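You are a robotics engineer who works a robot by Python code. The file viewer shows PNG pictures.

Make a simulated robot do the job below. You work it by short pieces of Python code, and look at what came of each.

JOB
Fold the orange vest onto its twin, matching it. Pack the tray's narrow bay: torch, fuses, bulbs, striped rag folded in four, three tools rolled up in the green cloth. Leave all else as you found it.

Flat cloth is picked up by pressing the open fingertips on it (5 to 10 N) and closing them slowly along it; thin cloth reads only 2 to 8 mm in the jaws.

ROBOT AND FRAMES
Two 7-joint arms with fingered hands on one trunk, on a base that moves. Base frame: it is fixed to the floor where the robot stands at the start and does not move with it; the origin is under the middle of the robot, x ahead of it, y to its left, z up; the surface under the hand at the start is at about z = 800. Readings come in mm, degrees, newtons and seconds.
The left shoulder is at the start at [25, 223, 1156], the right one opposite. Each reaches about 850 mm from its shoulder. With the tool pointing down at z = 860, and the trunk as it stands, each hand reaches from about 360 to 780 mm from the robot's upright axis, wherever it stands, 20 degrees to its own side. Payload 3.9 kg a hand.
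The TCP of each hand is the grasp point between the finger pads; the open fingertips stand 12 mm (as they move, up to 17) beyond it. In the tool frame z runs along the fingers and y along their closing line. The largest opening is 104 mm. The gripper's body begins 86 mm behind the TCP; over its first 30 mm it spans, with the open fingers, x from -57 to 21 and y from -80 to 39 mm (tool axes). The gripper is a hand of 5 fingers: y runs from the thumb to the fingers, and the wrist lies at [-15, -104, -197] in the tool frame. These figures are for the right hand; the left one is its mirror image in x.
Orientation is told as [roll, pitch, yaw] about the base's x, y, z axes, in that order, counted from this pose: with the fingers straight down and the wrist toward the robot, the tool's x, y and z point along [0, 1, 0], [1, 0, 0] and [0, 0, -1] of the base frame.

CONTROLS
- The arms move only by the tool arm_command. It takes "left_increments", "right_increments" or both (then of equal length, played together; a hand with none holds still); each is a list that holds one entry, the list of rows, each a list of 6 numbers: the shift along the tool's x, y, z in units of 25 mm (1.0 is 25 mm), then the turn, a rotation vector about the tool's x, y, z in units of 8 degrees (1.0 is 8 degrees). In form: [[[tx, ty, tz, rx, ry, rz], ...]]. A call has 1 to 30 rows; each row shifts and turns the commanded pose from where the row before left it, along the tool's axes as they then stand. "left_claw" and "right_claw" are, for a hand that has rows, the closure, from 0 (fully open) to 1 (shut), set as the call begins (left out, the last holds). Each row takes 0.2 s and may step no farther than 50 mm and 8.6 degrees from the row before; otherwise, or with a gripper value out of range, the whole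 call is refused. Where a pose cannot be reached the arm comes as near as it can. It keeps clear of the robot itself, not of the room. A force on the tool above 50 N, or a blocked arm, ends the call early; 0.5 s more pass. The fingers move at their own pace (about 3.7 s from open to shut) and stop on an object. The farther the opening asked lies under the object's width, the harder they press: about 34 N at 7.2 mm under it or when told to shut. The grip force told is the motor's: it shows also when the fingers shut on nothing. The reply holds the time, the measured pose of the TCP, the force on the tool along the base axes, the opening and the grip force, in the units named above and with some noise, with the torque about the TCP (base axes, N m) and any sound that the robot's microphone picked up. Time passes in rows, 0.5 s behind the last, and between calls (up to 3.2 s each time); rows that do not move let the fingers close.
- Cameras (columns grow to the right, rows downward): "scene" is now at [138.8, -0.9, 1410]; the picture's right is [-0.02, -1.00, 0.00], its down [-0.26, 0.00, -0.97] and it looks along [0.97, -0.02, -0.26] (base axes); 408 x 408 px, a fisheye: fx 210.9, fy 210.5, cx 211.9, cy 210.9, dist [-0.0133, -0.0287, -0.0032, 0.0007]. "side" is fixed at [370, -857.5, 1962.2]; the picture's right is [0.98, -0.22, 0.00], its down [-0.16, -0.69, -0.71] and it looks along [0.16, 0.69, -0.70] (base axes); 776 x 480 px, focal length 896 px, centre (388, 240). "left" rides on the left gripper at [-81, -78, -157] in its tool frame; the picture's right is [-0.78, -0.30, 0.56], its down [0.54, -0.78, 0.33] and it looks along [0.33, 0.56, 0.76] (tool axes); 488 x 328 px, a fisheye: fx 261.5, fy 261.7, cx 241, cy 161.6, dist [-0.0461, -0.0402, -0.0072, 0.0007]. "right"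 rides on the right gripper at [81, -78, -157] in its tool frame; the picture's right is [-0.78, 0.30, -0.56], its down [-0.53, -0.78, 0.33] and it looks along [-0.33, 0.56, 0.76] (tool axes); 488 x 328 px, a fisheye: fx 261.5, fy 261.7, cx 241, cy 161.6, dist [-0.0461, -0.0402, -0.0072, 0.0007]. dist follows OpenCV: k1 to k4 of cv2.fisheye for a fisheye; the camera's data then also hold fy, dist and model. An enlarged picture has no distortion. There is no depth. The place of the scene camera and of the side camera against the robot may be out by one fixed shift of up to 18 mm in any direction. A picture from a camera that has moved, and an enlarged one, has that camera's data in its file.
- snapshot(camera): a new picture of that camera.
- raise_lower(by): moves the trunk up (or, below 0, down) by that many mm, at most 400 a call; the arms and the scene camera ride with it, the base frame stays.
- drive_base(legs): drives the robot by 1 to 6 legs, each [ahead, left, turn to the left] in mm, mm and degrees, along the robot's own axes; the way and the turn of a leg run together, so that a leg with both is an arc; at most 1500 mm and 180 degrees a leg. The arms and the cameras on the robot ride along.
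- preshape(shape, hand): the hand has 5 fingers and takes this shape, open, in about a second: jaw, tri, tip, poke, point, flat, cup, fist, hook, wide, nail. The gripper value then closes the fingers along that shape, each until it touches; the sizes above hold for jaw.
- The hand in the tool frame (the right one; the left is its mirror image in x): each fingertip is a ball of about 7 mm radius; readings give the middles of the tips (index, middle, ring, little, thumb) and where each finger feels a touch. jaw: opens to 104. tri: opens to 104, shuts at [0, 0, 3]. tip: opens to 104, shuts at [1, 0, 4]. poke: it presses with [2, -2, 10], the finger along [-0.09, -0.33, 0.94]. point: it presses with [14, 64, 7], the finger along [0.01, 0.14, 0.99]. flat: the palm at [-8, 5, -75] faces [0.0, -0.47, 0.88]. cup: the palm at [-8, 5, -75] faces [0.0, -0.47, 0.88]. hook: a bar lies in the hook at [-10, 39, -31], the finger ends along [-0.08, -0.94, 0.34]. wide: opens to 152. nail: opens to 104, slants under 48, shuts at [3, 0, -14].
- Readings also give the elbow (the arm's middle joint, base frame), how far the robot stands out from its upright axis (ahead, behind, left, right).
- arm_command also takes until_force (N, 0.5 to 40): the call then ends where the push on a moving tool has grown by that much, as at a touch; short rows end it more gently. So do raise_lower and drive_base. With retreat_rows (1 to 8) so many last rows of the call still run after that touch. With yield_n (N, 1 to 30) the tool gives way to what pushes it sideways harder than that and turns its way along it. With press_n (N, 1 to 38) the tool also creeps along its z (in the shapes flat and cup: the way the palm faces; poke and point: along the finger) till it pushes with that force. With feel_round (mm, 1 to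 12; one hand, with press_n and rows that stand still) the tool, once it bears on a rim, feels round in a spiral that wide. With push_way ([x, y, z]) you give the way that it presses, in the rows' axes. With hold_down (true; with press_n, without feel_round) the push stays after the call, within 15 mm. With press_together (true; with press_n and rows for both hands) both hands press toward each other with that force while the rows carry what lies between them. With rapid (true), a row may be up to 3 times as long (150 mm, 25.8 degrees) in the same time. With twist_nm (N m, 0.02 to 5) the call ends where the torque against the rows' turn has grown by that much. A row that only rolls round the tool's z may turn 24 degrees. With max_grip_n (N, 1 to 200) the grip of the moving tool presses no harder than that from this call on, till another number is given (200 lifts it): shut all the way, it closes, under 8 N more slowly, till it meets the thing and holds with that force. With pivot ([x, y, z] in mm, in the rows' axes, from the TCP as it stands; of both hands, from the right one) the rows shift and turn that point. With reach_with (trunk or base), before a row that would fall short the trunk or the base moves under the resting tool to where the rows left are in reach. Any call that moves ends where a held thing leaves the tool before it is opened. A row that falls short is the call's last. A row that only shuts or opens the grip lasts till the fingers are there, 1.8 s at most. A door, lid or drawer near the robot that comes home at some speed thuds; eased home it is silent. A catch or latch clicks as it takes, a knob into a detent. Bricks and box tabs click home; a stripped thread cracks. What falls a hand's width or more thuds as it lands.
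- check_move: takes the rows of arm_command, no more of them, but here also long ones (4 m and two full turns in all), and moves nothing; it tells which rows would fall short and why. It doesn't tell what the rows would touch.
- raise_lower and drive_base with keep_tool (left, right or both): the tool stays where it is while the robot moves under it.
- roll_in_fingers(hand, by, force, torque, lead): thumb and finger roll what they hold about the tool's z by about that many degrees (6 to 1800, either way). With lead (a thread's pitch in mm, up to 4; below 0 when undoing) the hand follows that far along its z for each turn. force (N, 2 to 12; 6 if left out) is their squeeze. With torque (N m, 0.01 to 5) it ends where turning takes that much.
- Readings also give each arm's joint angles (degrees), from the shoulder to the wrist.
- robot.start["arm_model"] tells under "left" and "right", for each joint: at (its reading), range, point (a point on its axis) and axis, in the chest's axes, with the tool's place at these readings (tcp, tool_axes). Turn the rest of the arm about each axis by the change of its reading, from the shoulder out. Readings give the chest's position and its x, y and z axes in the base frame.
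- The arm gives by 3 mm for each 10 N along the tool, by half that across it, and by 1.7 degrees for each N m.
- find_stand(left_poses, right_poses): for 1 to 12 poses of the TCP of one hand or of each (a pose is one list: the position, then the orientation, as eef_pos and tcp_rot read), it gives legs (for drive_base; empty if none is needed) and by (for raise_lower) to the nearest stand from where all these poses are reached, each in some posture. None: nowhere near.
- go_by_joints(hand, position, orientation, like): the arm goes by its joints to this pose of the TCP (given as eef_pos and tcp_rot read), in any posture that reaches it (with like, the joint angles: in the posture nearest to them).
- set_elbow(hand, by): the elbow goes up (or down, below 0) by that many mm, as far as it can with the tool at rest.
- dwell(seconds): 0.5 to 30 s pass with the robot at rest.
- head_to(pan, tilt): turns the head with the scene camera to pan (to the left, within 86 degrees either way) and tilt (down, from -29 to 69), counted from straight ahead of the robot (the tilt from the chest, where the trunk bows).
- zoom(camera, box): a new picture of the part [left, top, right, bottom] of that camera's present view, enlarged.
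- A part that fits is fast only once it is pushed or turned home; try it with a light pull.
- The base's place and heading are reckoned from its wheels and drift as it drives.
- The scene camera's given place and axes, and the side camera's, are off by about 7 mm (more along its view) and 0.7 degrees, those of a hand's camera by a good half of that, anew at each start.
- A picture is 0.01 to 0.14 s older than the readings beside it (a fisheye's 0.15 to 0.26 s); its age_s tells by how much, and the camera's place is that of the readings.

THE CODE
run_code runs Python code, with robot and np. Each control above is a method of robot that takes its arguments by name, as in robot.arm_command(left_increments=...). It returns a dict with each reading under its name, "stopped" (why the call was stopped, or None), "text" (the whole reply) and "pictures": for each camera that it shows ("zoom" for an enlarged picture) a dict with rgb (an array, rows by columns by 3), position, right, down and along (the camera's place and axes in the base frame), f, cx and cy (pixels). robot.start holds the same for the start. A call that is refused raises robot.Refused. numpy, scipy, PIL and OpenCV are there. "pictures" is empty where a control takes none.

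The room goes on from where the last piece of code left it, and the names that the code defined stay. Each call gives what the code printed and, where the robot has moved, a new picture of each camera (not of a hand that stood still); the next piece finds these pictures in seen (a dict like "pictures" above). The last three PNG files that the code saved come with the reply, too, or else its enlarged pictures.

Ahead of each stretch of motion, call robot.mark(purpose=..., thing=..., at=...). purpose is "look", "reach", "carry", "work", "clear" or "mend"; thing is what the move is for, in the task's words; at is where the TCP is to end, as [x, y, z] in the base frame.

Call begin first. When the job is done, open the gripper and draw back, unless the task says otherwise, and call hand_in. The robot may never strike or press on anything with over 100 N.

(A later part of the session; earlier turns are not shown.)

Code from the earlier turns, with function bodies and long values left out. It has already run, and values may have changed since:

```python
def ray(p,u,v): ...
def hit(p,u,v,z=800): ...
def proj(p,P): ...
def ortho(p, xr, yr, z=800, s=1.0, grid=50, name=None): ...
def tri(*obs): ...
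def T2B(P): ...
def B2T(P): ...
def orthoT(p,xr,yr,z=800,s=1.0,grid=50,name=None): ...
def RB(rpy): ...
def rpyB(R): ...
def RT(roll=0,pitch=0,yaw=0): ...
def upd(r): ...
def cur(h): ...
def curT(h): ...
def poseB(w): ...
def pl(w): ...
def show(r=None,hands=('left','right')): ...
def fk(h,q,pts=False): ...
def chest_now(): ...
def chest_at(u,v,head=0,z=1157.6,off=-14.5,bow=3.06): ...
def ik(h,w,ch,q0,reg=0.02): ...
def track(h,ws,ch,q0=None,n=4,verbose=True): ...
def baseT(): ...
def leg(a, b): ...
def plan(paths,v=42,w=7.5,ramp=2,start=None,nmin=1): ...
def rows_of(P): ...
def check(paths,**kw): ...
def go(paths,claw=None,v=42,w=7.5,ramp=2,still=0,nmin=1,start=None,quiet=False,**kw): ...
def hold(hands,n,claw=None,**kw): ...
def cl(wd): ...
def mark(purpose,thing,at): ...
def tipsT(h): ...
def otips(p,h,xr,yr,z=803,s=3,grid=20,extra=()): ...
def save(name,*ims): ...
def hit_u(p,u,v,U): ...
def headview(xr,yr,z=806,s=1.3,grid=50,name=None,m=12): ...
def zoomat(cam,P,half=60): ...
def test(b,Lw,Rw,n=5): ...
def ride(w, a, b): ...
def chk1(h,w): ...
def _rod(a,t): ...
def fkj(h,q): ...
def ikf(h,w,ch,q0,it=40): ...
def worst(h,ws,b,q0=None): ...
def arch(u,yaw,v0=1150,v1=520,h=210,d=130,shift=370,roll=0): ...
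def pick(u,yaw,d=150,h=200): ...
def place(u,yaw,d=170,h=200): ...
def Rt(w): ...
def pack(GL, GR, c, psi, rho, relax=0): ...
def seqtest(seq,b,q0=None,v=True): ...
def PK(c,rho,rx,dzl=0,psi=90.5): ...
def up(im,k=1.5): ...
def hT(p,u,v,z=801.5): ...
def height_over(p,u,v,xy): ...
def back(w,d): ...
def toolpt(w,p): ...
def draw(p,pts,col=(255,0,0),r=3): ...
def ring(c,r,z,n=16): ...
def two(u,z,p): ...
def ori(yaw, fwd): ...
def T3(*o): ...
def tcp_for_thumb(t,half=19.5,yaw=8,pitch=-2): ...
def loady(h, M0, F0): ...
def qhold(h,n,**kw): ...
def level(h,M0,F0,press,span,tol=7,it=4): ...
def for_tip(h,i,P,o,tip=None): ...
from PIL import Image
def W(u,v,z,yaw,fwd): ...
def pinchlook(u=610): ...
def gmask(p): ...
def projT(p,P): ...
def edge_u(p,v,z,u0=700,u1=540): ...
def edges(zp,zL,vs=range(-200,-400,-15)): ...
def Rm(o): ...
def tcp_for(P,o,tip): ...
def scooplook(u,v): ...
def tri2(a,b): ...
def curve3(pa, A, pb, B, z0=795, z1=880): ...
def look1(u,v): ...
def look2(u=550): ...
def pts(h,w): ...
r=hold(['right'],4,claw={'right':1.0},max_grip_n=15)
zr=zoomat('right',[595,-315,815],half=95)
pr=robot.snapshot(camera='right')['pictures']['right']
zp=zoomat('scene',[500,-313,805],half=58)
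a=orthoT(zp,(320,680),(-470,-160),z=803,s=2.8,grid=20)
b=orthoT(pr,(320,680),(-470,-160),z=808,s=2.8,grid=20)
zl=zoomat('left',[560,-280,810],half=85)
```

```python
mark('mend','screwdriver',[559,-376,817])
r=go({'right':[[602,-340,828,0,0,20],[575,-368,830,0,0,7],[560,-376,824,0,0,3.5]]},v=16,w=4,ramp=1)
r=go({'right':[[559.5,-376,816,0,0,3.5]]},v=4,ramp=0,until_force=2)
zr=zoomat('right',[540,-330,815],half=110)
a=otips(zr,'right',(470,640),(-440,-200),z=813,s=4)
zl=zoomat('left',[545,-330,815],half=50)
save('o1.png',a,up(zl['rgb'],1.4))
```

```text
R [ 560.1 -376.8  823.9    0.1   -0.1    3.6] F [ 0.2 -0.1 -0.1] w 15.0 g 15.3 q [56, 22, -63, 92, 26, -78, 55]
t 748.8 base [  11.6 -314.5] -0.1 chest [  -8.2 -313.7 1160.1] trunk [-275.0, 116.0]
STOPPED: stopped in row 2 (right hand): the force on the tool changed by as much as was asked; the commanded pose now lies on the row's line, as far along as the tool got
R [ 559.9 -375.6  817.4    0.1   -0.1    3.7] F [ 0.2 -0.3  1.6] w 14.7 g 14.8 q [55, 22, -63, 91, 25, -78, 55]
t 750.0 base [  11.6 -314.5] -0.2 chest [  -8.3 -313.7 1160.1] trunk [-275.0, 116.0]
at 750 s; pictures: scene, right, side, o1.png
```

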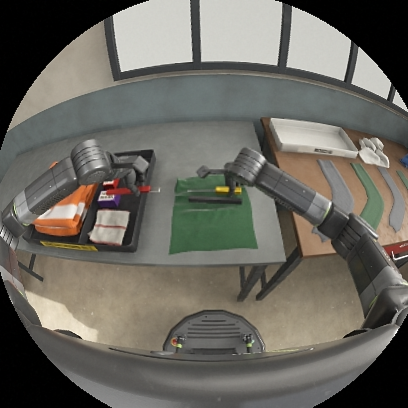

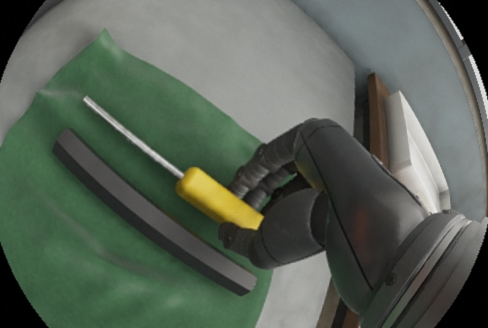

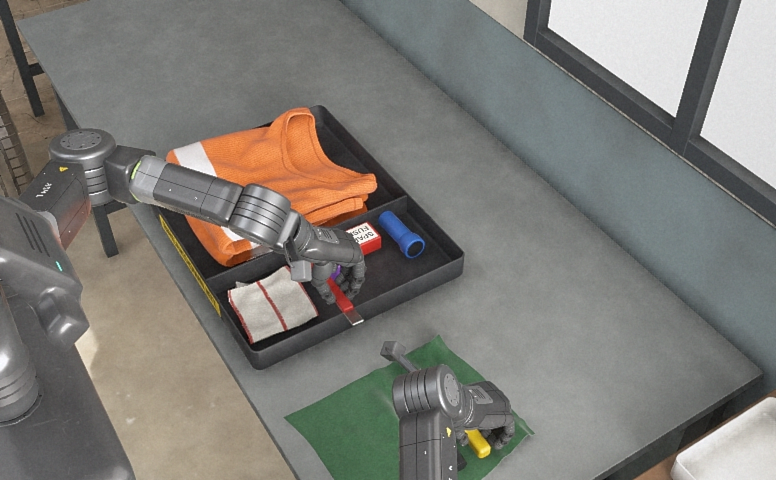

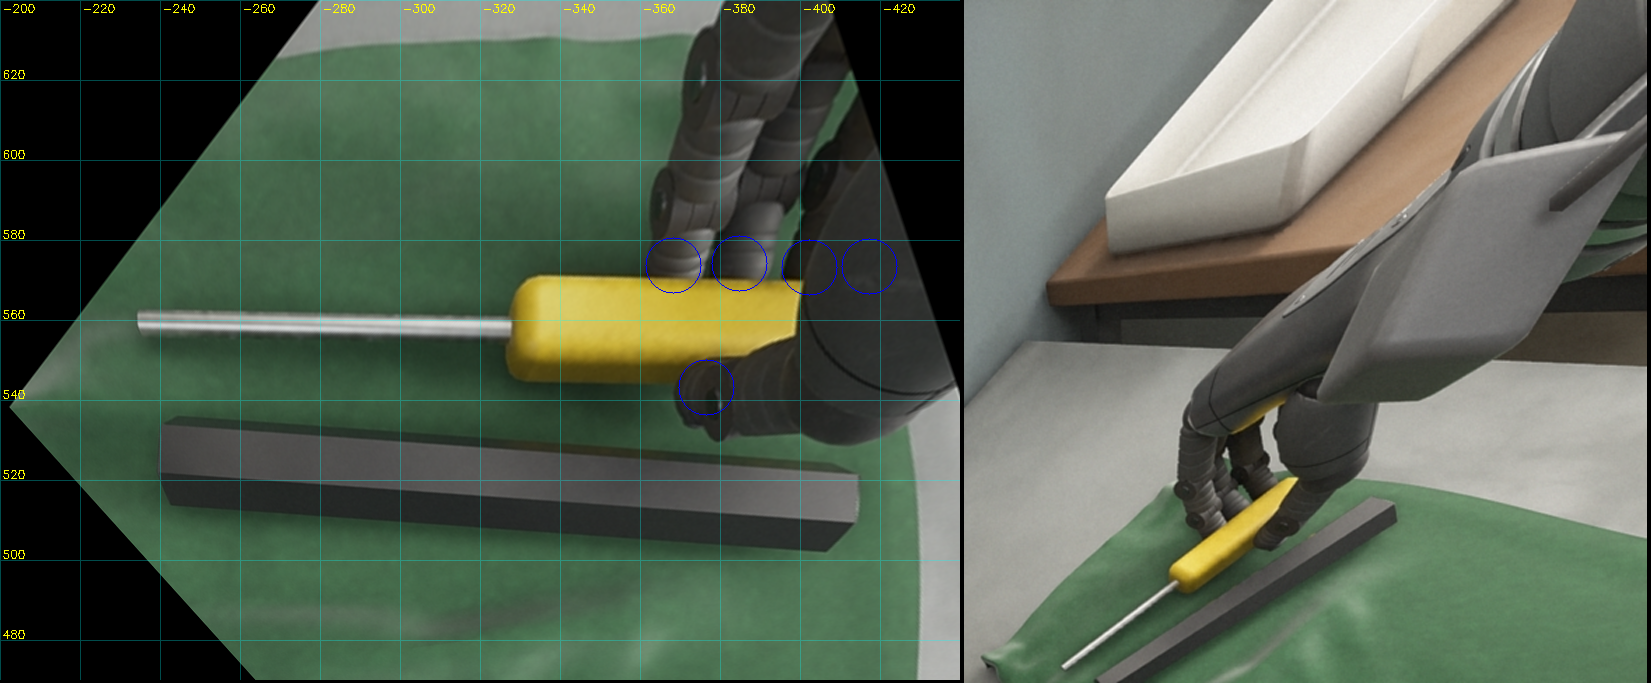

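```python
r=hold(['right'],2,claw={'right':cl(27)}); print(r['stopped'],r['right_gripper_width'])
r=go({'right':[[559.5,-375,838,0,0,3]]},v=14,ramp=1)
mark('mend','hex bar and screwdriver',[538,-340,815])
r=go({'right':[[548,-352,842,0,0,0],[538.5,-340,836,0,0,-2]]},claw={'right':cl(68)},v=9,ramp=1)
zr=zoomat('right',[535,-330,815],half=110)
a=otips(zr,'right',(470,640),(-440,-200),z=813,s=4)
zl=zoomat('left',[535,-330,815],half=50)
save('o1.png',a,up(zl['rgb'],1.4))
```

```text
R [ 559.8 -375.5  817.     0.1    0.     3.7] F [0.  0.  0.6] w 25.3 g 0.0 q [55, 22, -63, 91, 25, -77, 55]
t 751.4 base [  11.6 -314.5] -0.1 chest [  -8.1 -313.6 1160.1] trunk [-275.0, 116.0]
None 25.3
R [ 559.3 -375.   838.3    0.     0.1    3.2] F [ 0.  -0.2  0.2] w 25.3 g 0.0 q [57, 22, -62, 93, 26, -81, 55]
t 752.5 base [  11.6 -314.5] -0.1 chest [  -8.1 -313.6 1160.1] trunk [-275.0, 116.0]
R [ 538.8 -340.   835.6   -0.2   -0.1   -2.2] F [ 0.2 -0.1  0.4] w 69.0 g 0.1 q [56, 16, -64, 94, 20, -88, 63]
t 754.2 base [  11.6 -314.5] -0.2 chest [  -8.2 -313.4 1160.1] trunk [-275.0, 116.0]
at 754 s; pictures: scene, right, side, o1.png
```

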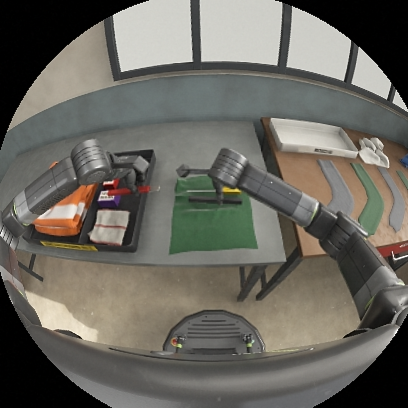

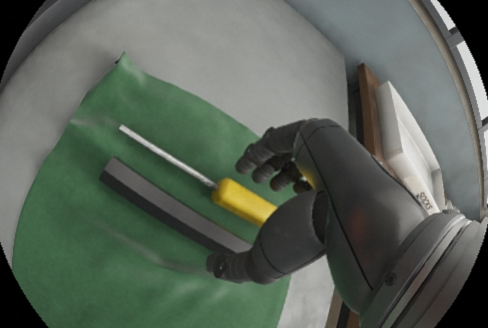

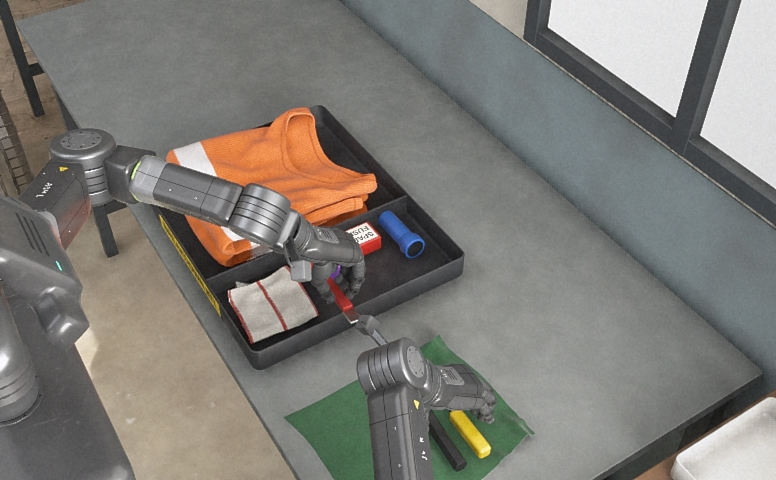

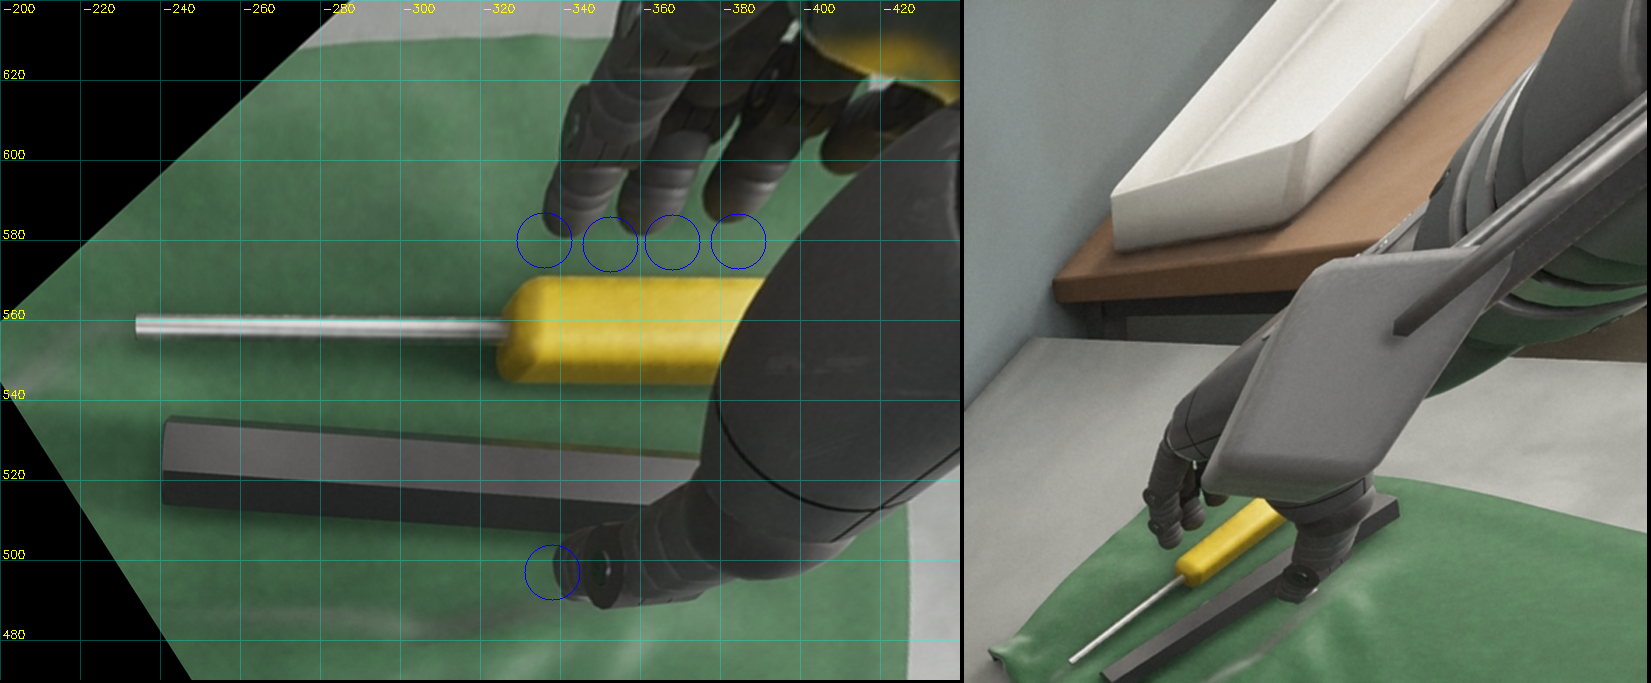

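```python
r=go({'right':[[538.5,-344,822,0,0,-1]]},v=10,ramp=0)
r=go({'right':[[538.5,-344,814,0,0,-1]]},v=4,ramp=0,until_force=2)
z=curT('right')[2]
r=go({'right':[[528.5,-344,z+0.3,0,0,0]]},claw={'right':1.0},v=2.2,ramp=0,max_grip_n=15,still=3)
print([l for l in r['text'].split('\n') if 'right_fingertips' in l or 'right_touch' in l])
zr=zoomat('right',[530,-330,815],half=110)
a=otips(zr,'right',(470,640),(-440,-200),z=813,s=4)
zl=zoomat('left',[530,-330,815],half=50)
save('o1.png',a,up(zl['rgb'],1.4))
```

```text
R [ 538.2 -343.5  821.8    0.4    0.1   -0.9] F [0.1 0.1 0.5] w 69.0 g 0.0 q [54, 17, -64, 93, 20, -85, 62]
t 755.0 base [  11.6 -314.5] -0.1 chest [  -8.2 -313.5 1160.1] trunk [-275.0, 116.0]
R [ 538.4 -344.1  814.    -0.2    0.1   -0.9] F [ 0.3 -0.1  0.4] w 69.0 g 0.1 q [54, 17, -64, 92, 20, -84, 62]
t 755.8 base [  11.6 -314.5] -0.2 chest [  -8.1 -313.3 1160.1] trunk [-275.0, 116.0]
R [ 528.6 -344.3  814.3   -0.2   -0.3   -0.4] F [ 0.1 -0.  -0.1] w 36.6 g 15.4 q [53, 18, -65, 95, 19, -85, 62]
t 757.9 base [  11.6 -314.5] -0.1 chest [  -8.2 -313.4 1160.1] trunk [-275.0, 116.0]
['right_fingertips: [[5.7, 25.8, 3.5], [-11.1, 24.3, 4.4], [-27.3, 22.8, 0.6], [-41.6, 21.2, -12.2], [1.2, -27.8, 3.5]]', 'right_touch: [[5.7, 21.1, 3.2], [-11.5, 19.7, 3.3], [-26.1, 18.3, 0.0], -, [-0.3, -23.9, 3.4]]']
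at 759 s; pictures: scene, right, side, o1.png
```

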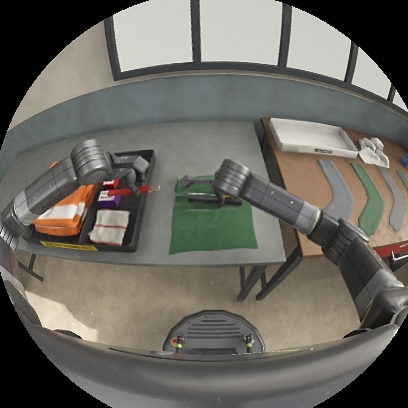

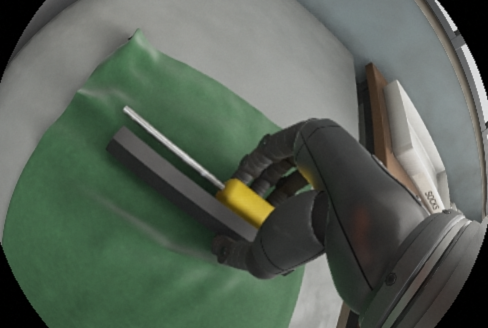

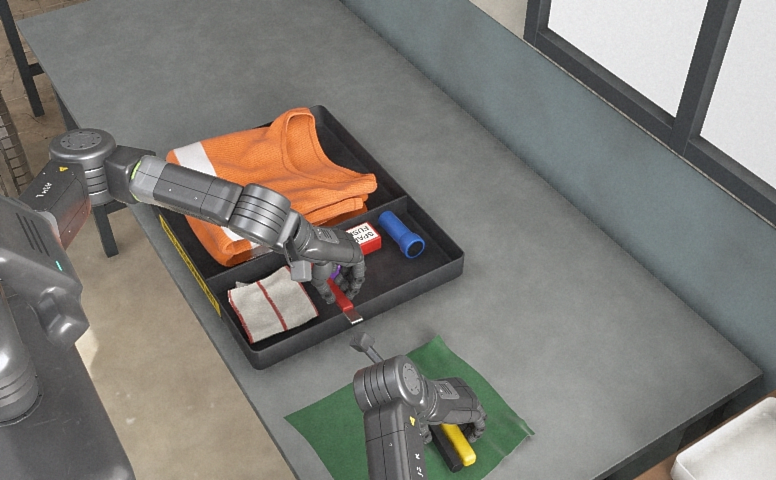

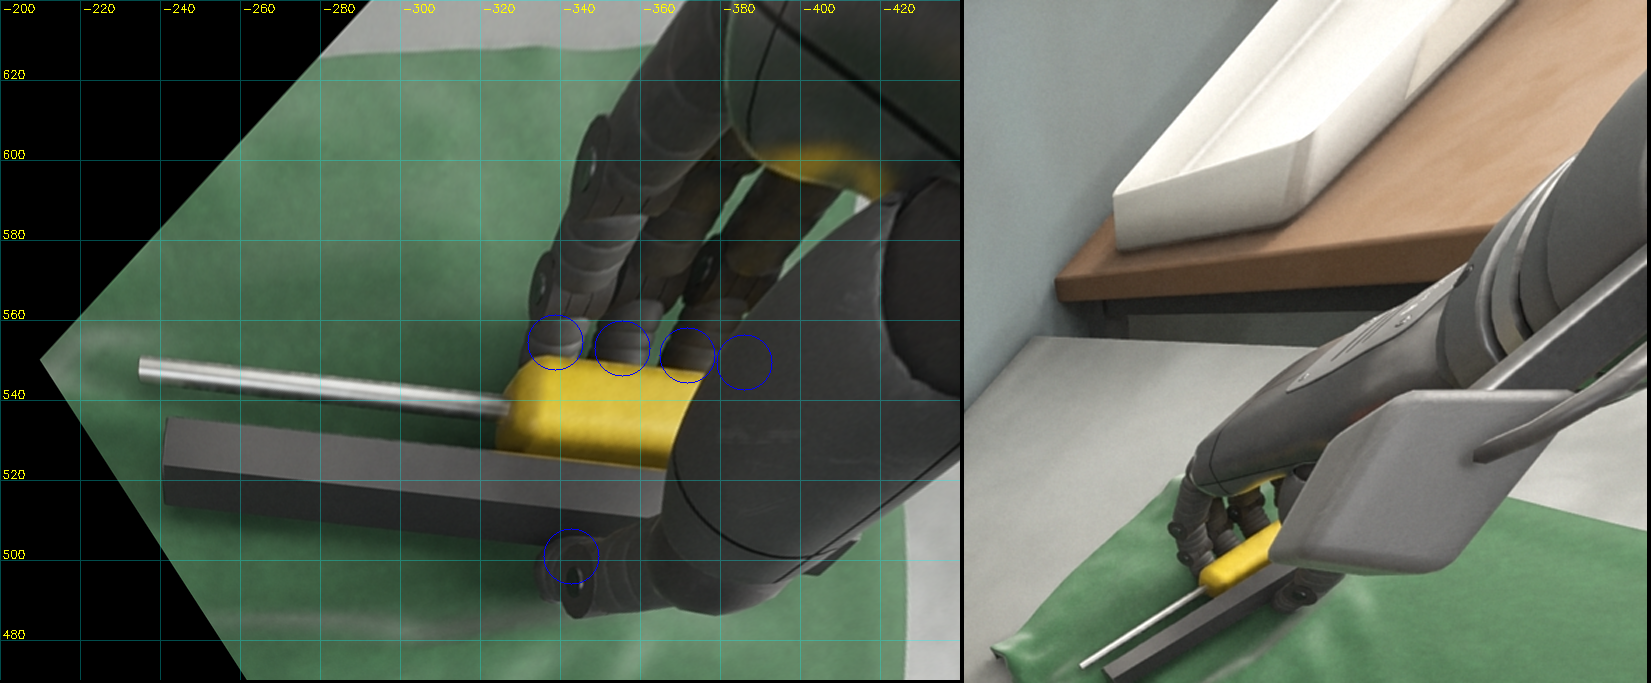

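```python
mark('mend','hex bar and screwdriver',[495,-333,814])
r=go({'right':[[528.5,-344,829,0,0,0]]},v=6,ramp=1)
print([l for l in r['text'].split('\n') if 'right_fingertips' in l or 'right_touch' in l])
zl=zoomat('left',[520,-330,815],half=50)
zr=zoomat('right',[520,-320,815],half=110)
save('o1.png',up(zr['rgb'],1.4),up(zl['rgb'],1.4))
```

```text
R [ 529.  -343.9  828.9    0.2    0.2    0.1] F [ 0.2  0.2 -1.9] w 35.2 g 15.3 q [55, 18, -64, 96, 21, -86, 62]
t 760.9 base [  11.6 -314.5] -0.1 chest [  -8.1 -313.4 1160.3] trunk [-275.0, 116.0]
['right_fingertips: [[5.7, 24.7, 4.1], [-11.1, 24.3, 4.4], [-26.7, 22.5, 0.0], [-42.4, 20.9, -12.1], [0.9, -26.7, 2.1]]', 'right_touch: [[6.3, 20.9, 5.2], [-10.4, 19.2, 4.7], [-27.4, 16.8, 0.8], -, [0.0, -21.7, 1.9]]']
at 762 s; pictures: scene, right, side, o1.png
```

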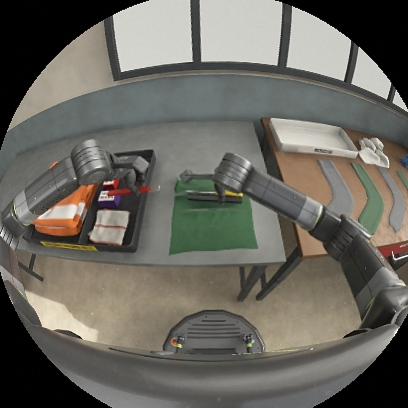

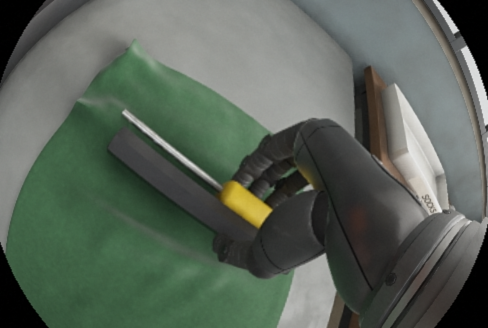

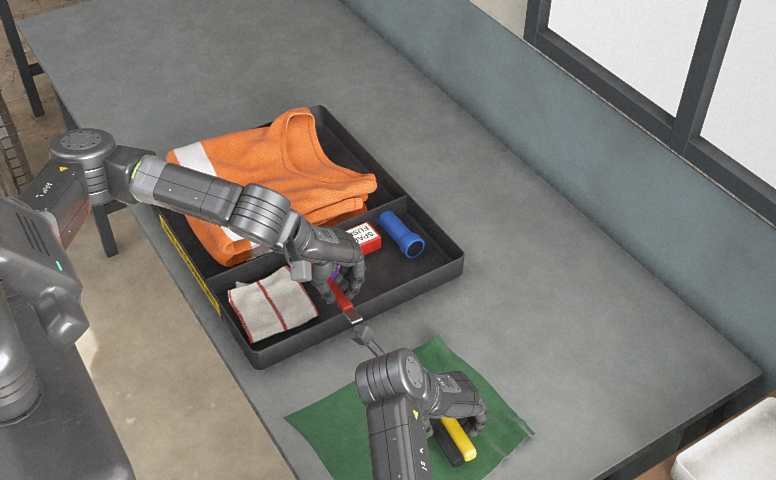

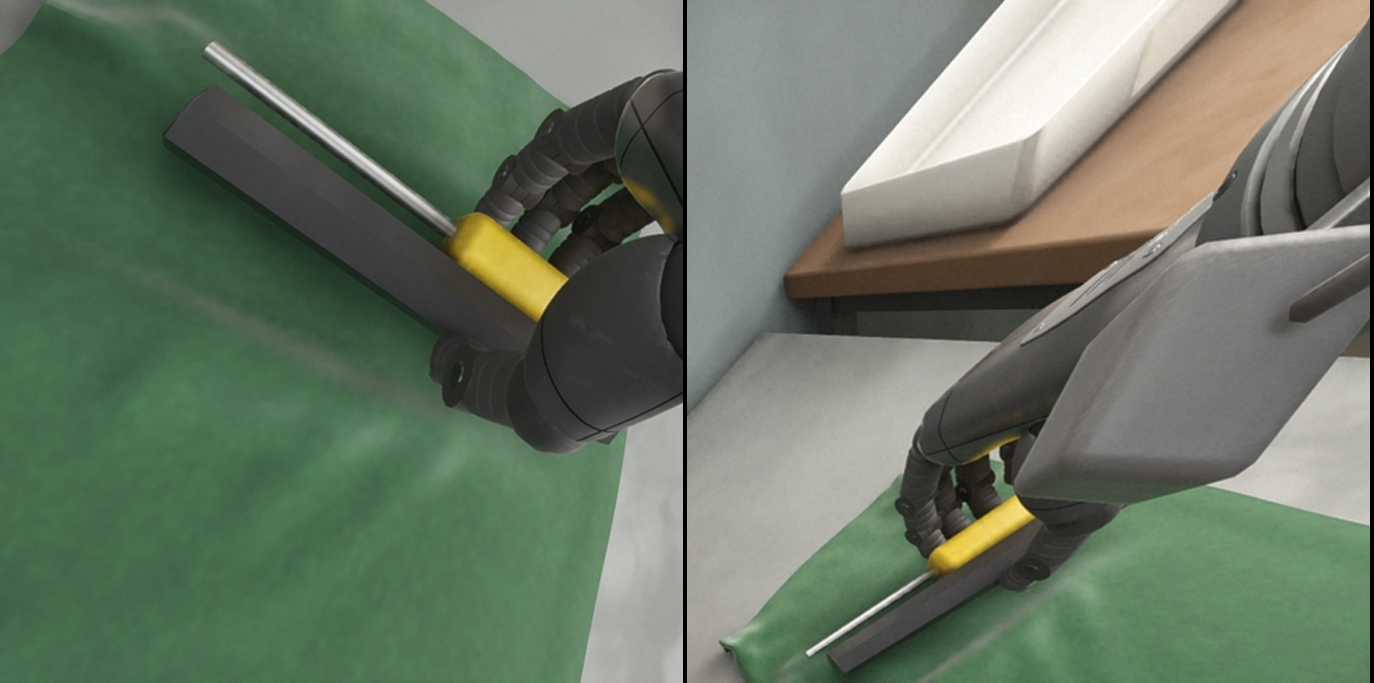

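```python
r=go({'right':[[510,-338,831,0,0,5],[495.5,-333,827,0,0,9.6]]},v=12,w=3,ramp=1)
r=go({'right':[[495.5,-333,812,0,0,9.6]]},v=3.5,ramp=0,until_force=3.5)
zl=zoomat('left',[490,-320,815],half=60)
zr=zoomat('right',[490,-315,815],half=115)
a=otips(zr,'right',(430,600),(-440,-200),z=812,s=4)
save('o1.png',a,up(zl['rgb'],1.4))
```

```text
R [ 494.9 -333.   826.8   -0.2   -0.1    9.7] F [-0.2 -0.3 -1.5] w 34.7 g 14.5 q [53, 21, -66, 103, 23, -84, 58]
t 765.6 base [  11.6 -314.5] -0.1 chest [  -8.2 -313.5 1160.3] trunk [-275.0, 116.0]
STOPPED: stopped in row 5 (right hand): the force on the tool changed by as much as was asked; the commanded pose now lies on the row's line, as far along as the tool got
R [ 495.7 -332.7  817.6    0.2   -0.1    9.6] F [0.2 0.  0.9] w 34.7 g 15.2 q [52, 21, -66, 102, 22, -83, 58]
t 767.5 base [  11.7 -314.6] -0.1 chest [  -8.4 -313.5 1160.3] trunk [-275.0, 116.0]
at 769 s; pictures: scene, right, side, o1.png
```

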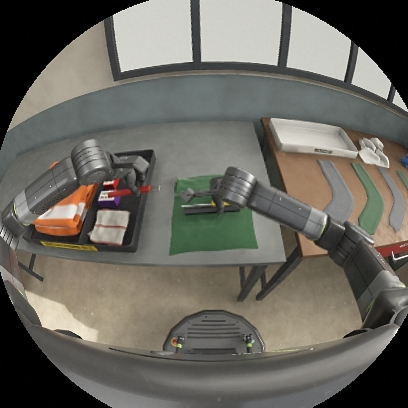

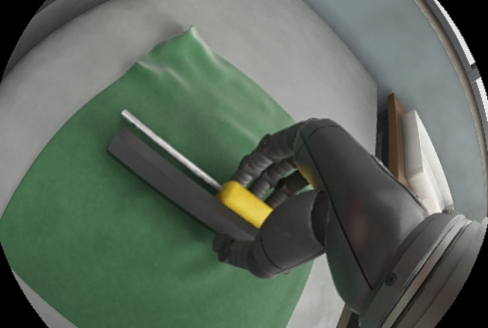

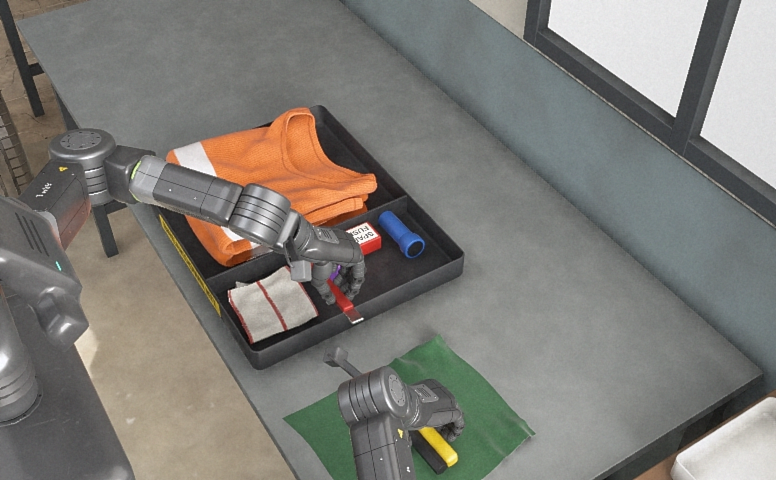

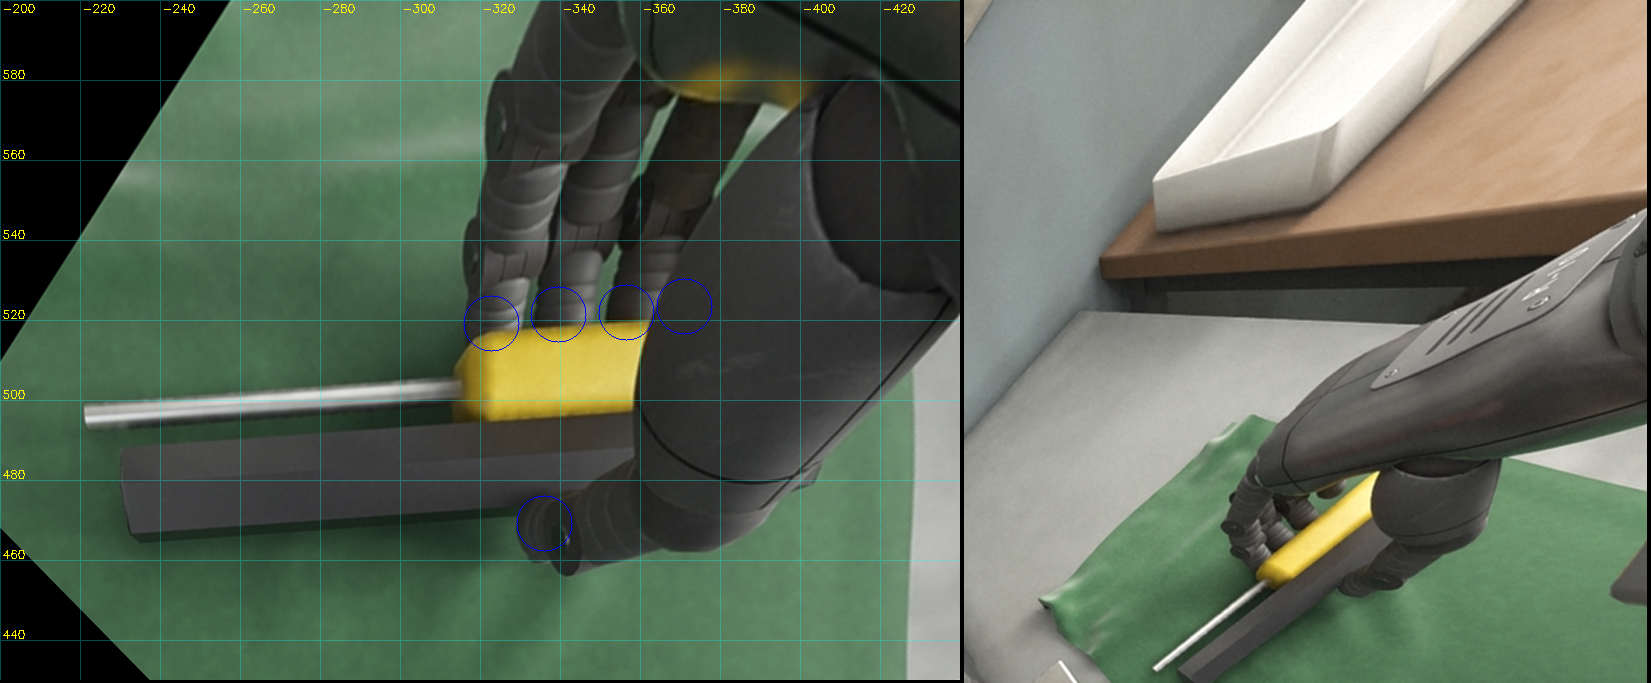

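```python
r=go({'right':[[495.5,-333,815.5,0,0,9.6]]},v=2,ramp=0,until_force=4)
r=hold(['right'],3,claw={'right':cl(48)}); print(r['stopped'],r['right_gripper_width'])
zl=zoomat('left',[490,-320,815],half=60)
zr=zoomat('right',[490,-315,815],half=115)
a=otips(zr,'right',(430,600),(-440,-200),z=812,s=4)
save('o1.png',a,up(zl['rgb'],1.4))
```

```text
R [ 495.7 -332.7  817.2    0.2   -0.2    9.6] F [-0.5  0.1  3.7] w 34.5 g 14.8 q [52, 21, -66, 102, 22, -82, 58]
t 771.3 base [  11.6 -314.5] -0.2 chest [  -8.8 -313.5 1160.4] trunk [-275.0, 116.0]
R [ 495.4 -332.8  817.     0.2   -0.1    9.6] F [-0.3  0.1  0.6] w 48.1 g 0.0 q [52, 21, -66, 102, 22, -82, 58]
t 773.4 base [  11.6 -314.5] -0.1 chest [  -8.5 -313.5 1160.3] trunk [-275.0, 116.0]
None 48.1
at 773 s; pictures: scene, right, side, o1.png
```

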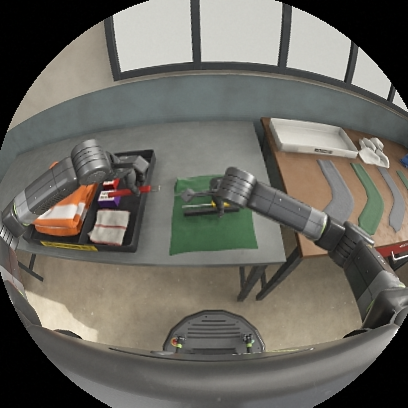

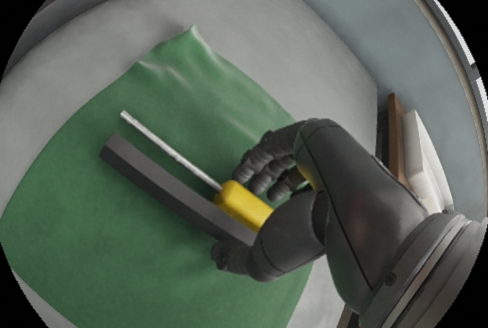

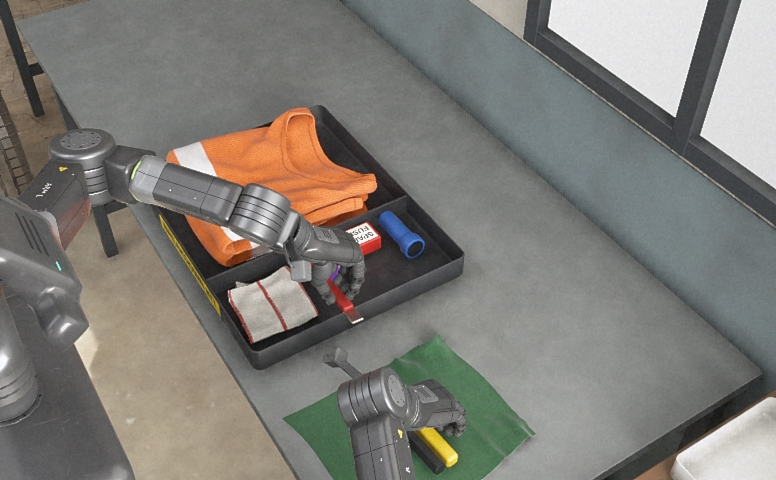

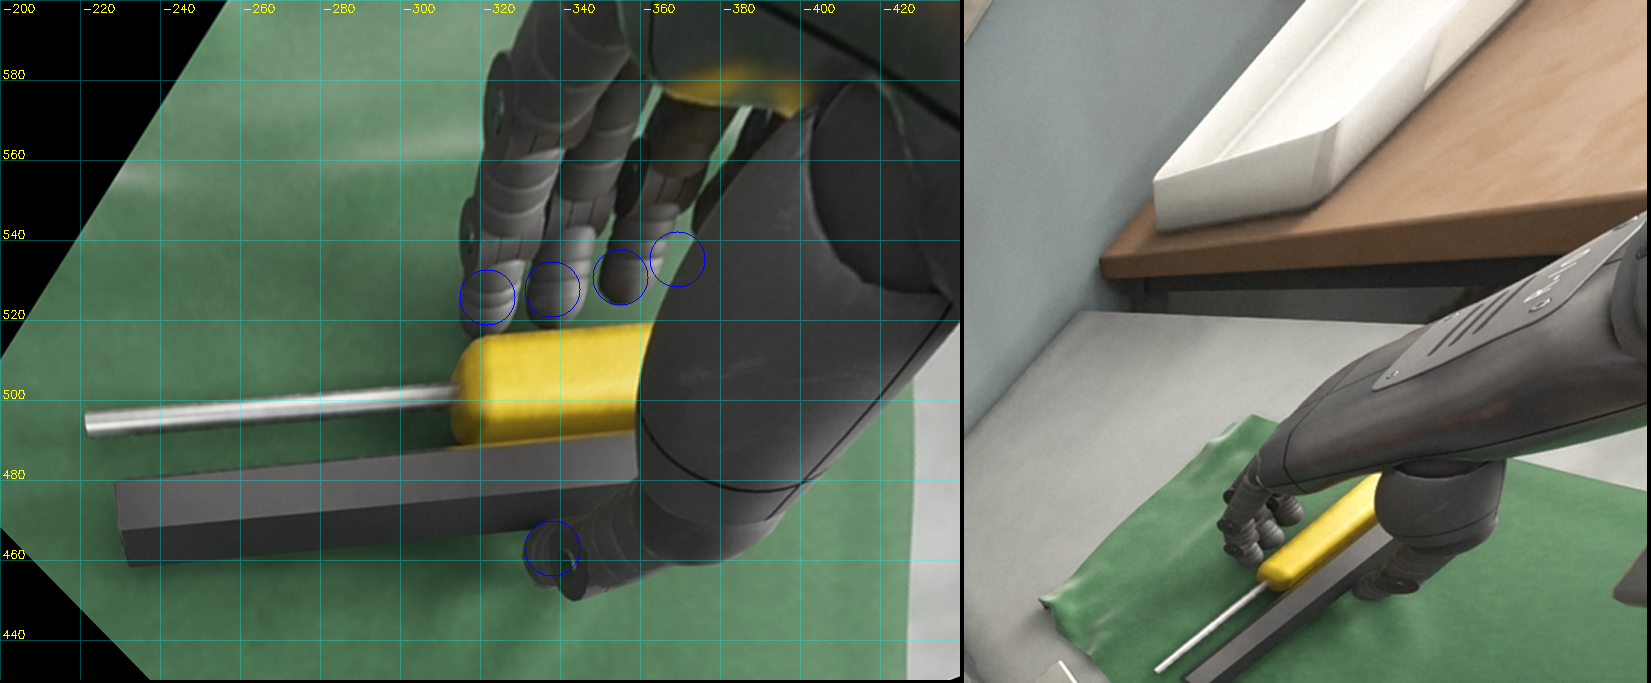

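```python
mark('clear','hex bar and screwdriver',[590,-470,870])
r=go({'right':[[494,-333,845,0,0,9.6]]},v=12,ramp=1)
PR=[[520,-400,872,0,0,30],[575,-470,875,0,0,62]]
PL=[[486,-140,910,0,0,-5],[480,-200,895,0,0,-2]]
c=check({'left':PL,'right':PR})
mark('mend','red knife',[478,-335,834])
r=go({'left':PL,'right':PR},v=34)
zp=zoomat('scene',[500,-313,805],half=58)
a=orthoT(zp,(320,680),(-470,-160),z=803,s=2.8,grid=20)
pl_=robot.snapshot(camera='left')['pictures']['left'];pr=robot.snapshot(camera='right')['pictures']['right']
zl=zoomat('left',[480,-280,830],half=130)
b=orthoT(zl,(320,680),(-470,-160),z=820,s=2.8,grid=20)
save('o1.png',a,b)
zs=zoomat('side',[500,-280,830],half=80)
Image.fromarray(zs['rgb']).resize((1164,720),Image.LANCZOS).save('o2.png')
```

```text
R [ 493.9 -334.   843.2   -0.3    0.1    9.6] F [-0.  -0.1  0.5] w 47.8 g 0.1 q [54, 20, -64, 104, 24, -87, 57]
t 774.6 base [  11.6 -314.5] -0.2 chest [  -8.4 -313.5 1160.3] trunk [-275.0, 116.0]
9 rows; every row is in reach
left fingertips at the last pose, as now bent (base frame): [[531.0, -41.0, 891.0], [525.0, -25.0, 891.0], [517.0, -10.0, 894.0], [513.0, 5.0, 907.0], [504.0, -43.0, 892.0]]
right fingertips at the last pose, as now bent (base frame): [[694.0, -232.0, 871.0], [711.0, -235.0, 871.0], [728.0, -237.0, 875.0], [743.0, -238.0, 887.0], [690.0, -295.0, 872.0]]
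L [ 479.8 -200.8  894.9   -0.2    0.1   -2.2] F [ 0.5 -0.2 -0.4] w 8.5 g 20.3 q [70, 40, -76, 118, 39, -85, 72]
R [ 574.9 -470.2  875.     0.2   -0.1   62. ] F [-0.  -0.1  0.5] w 47.8 g 0.1 q [64, 36, -56, 77, 82, -67, -32]
t 776.9 base [  11.6 -314.5] -0.2 chest [  -8.  -314.8 1160.9] trunk [-275.0, 116.0]
at 777 s; pictures: scene, right, left, side, o1.png, o2.png
```

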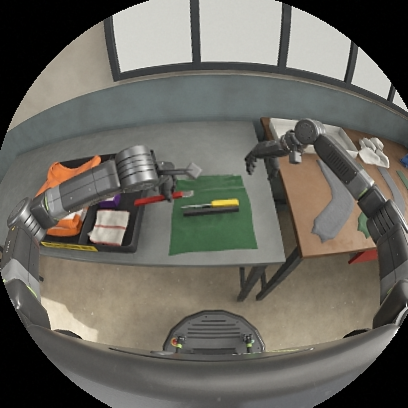

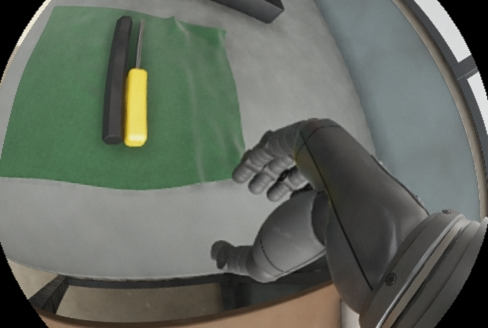

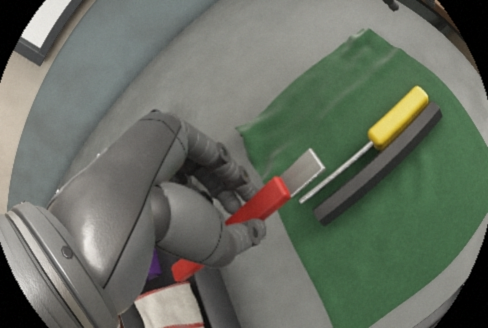

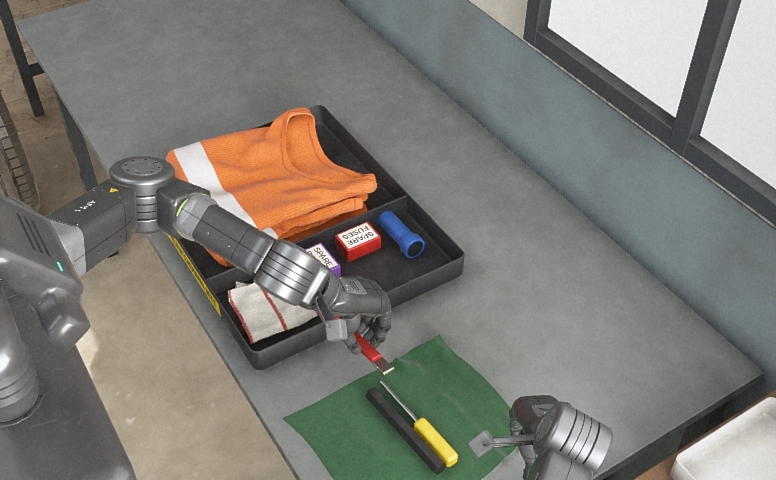

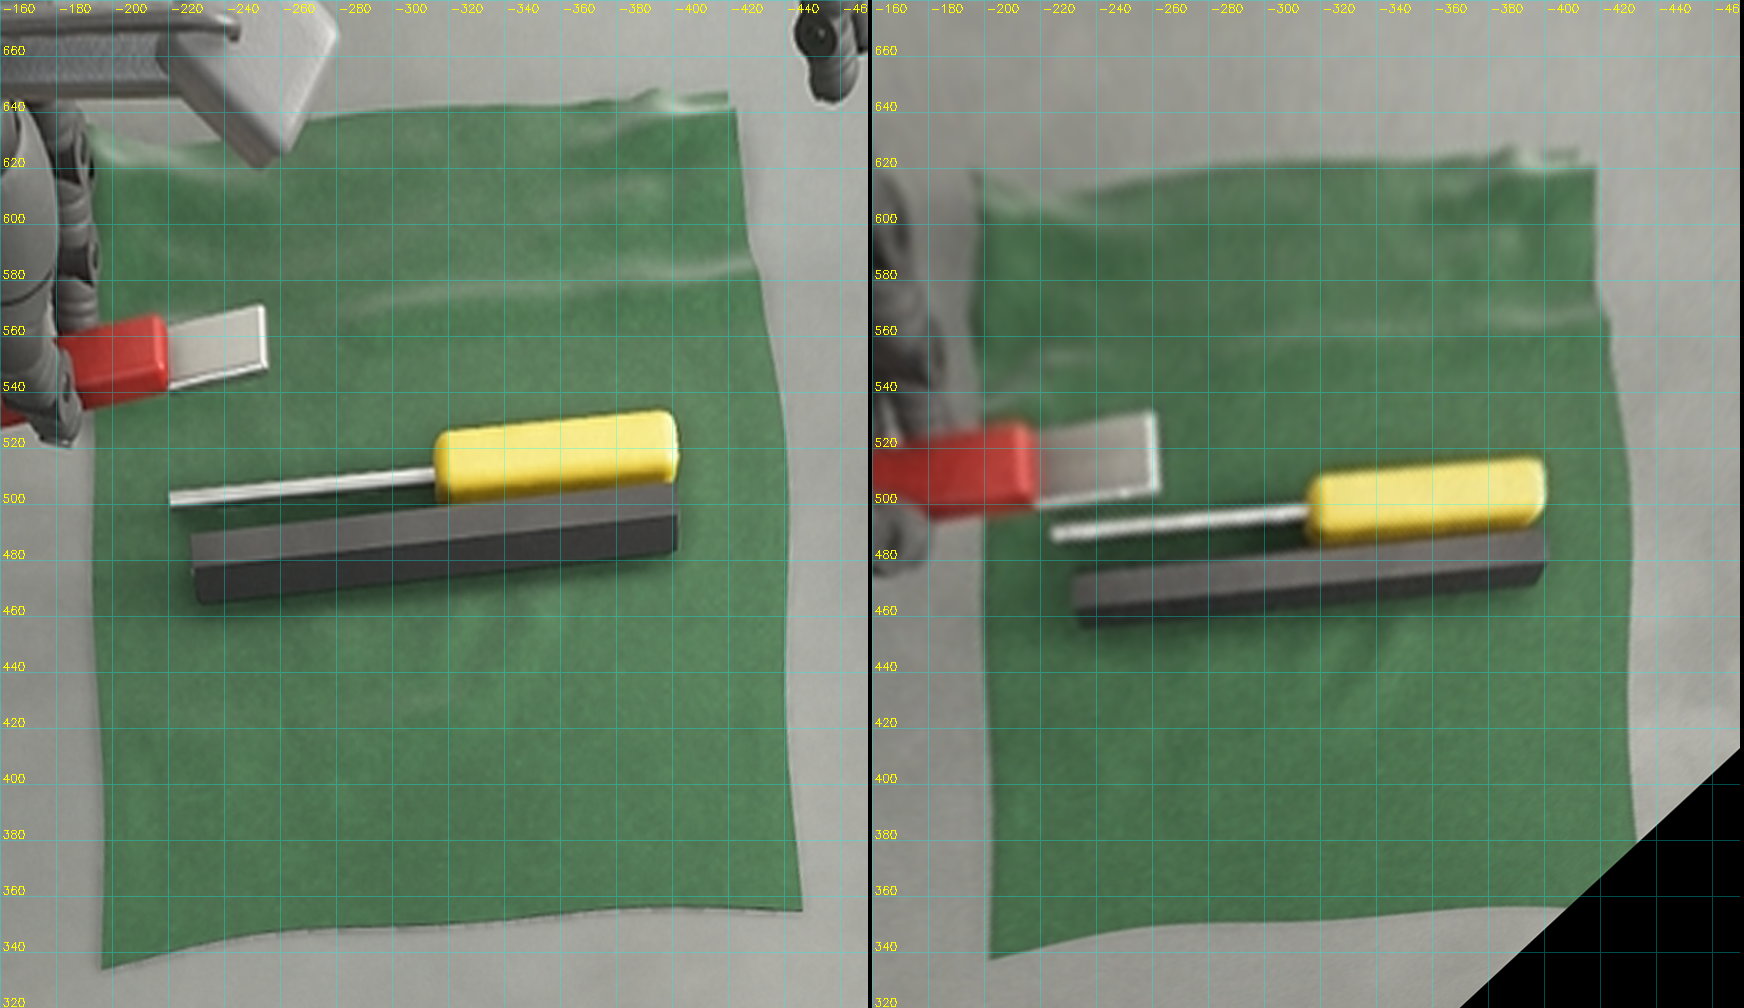

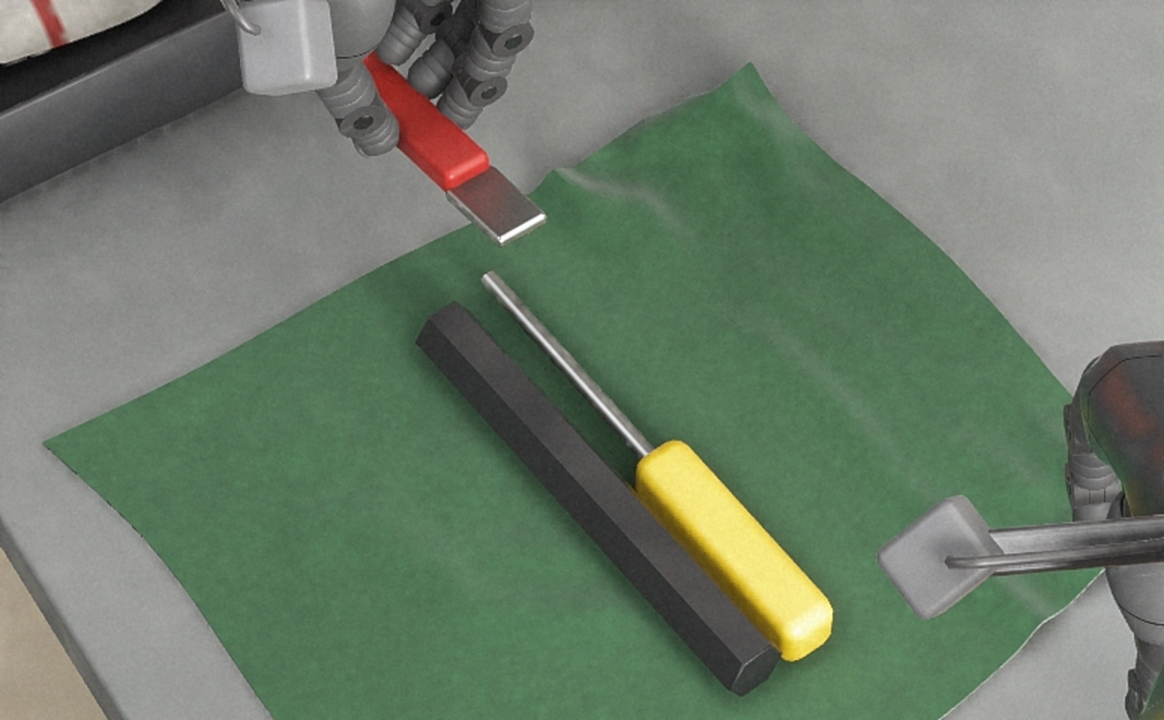

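```python
zl=zoomat('left',[478,-175,885],half=100)
zp=zoomat('scene',[478,-175,885],half=26)
save('o1.png',up(zl['rgb'],1.8),up(zp['rgb'],878/zp['rgb'].shape[0]))
print(zp['rgb'].shape)
print(np.round(tipsT('left'),1))
```

```text
(408, 408, 3)
[[ 490.6 -206.   891.6]
 [ 490.  -189.9  892.6]
 [ 485.9 -174.3  894.7]
 [ 488.8 -158.1  907.8]
 [ 463.8 -201.1  892.3]]
at 777 s; pictures: o1.png
```

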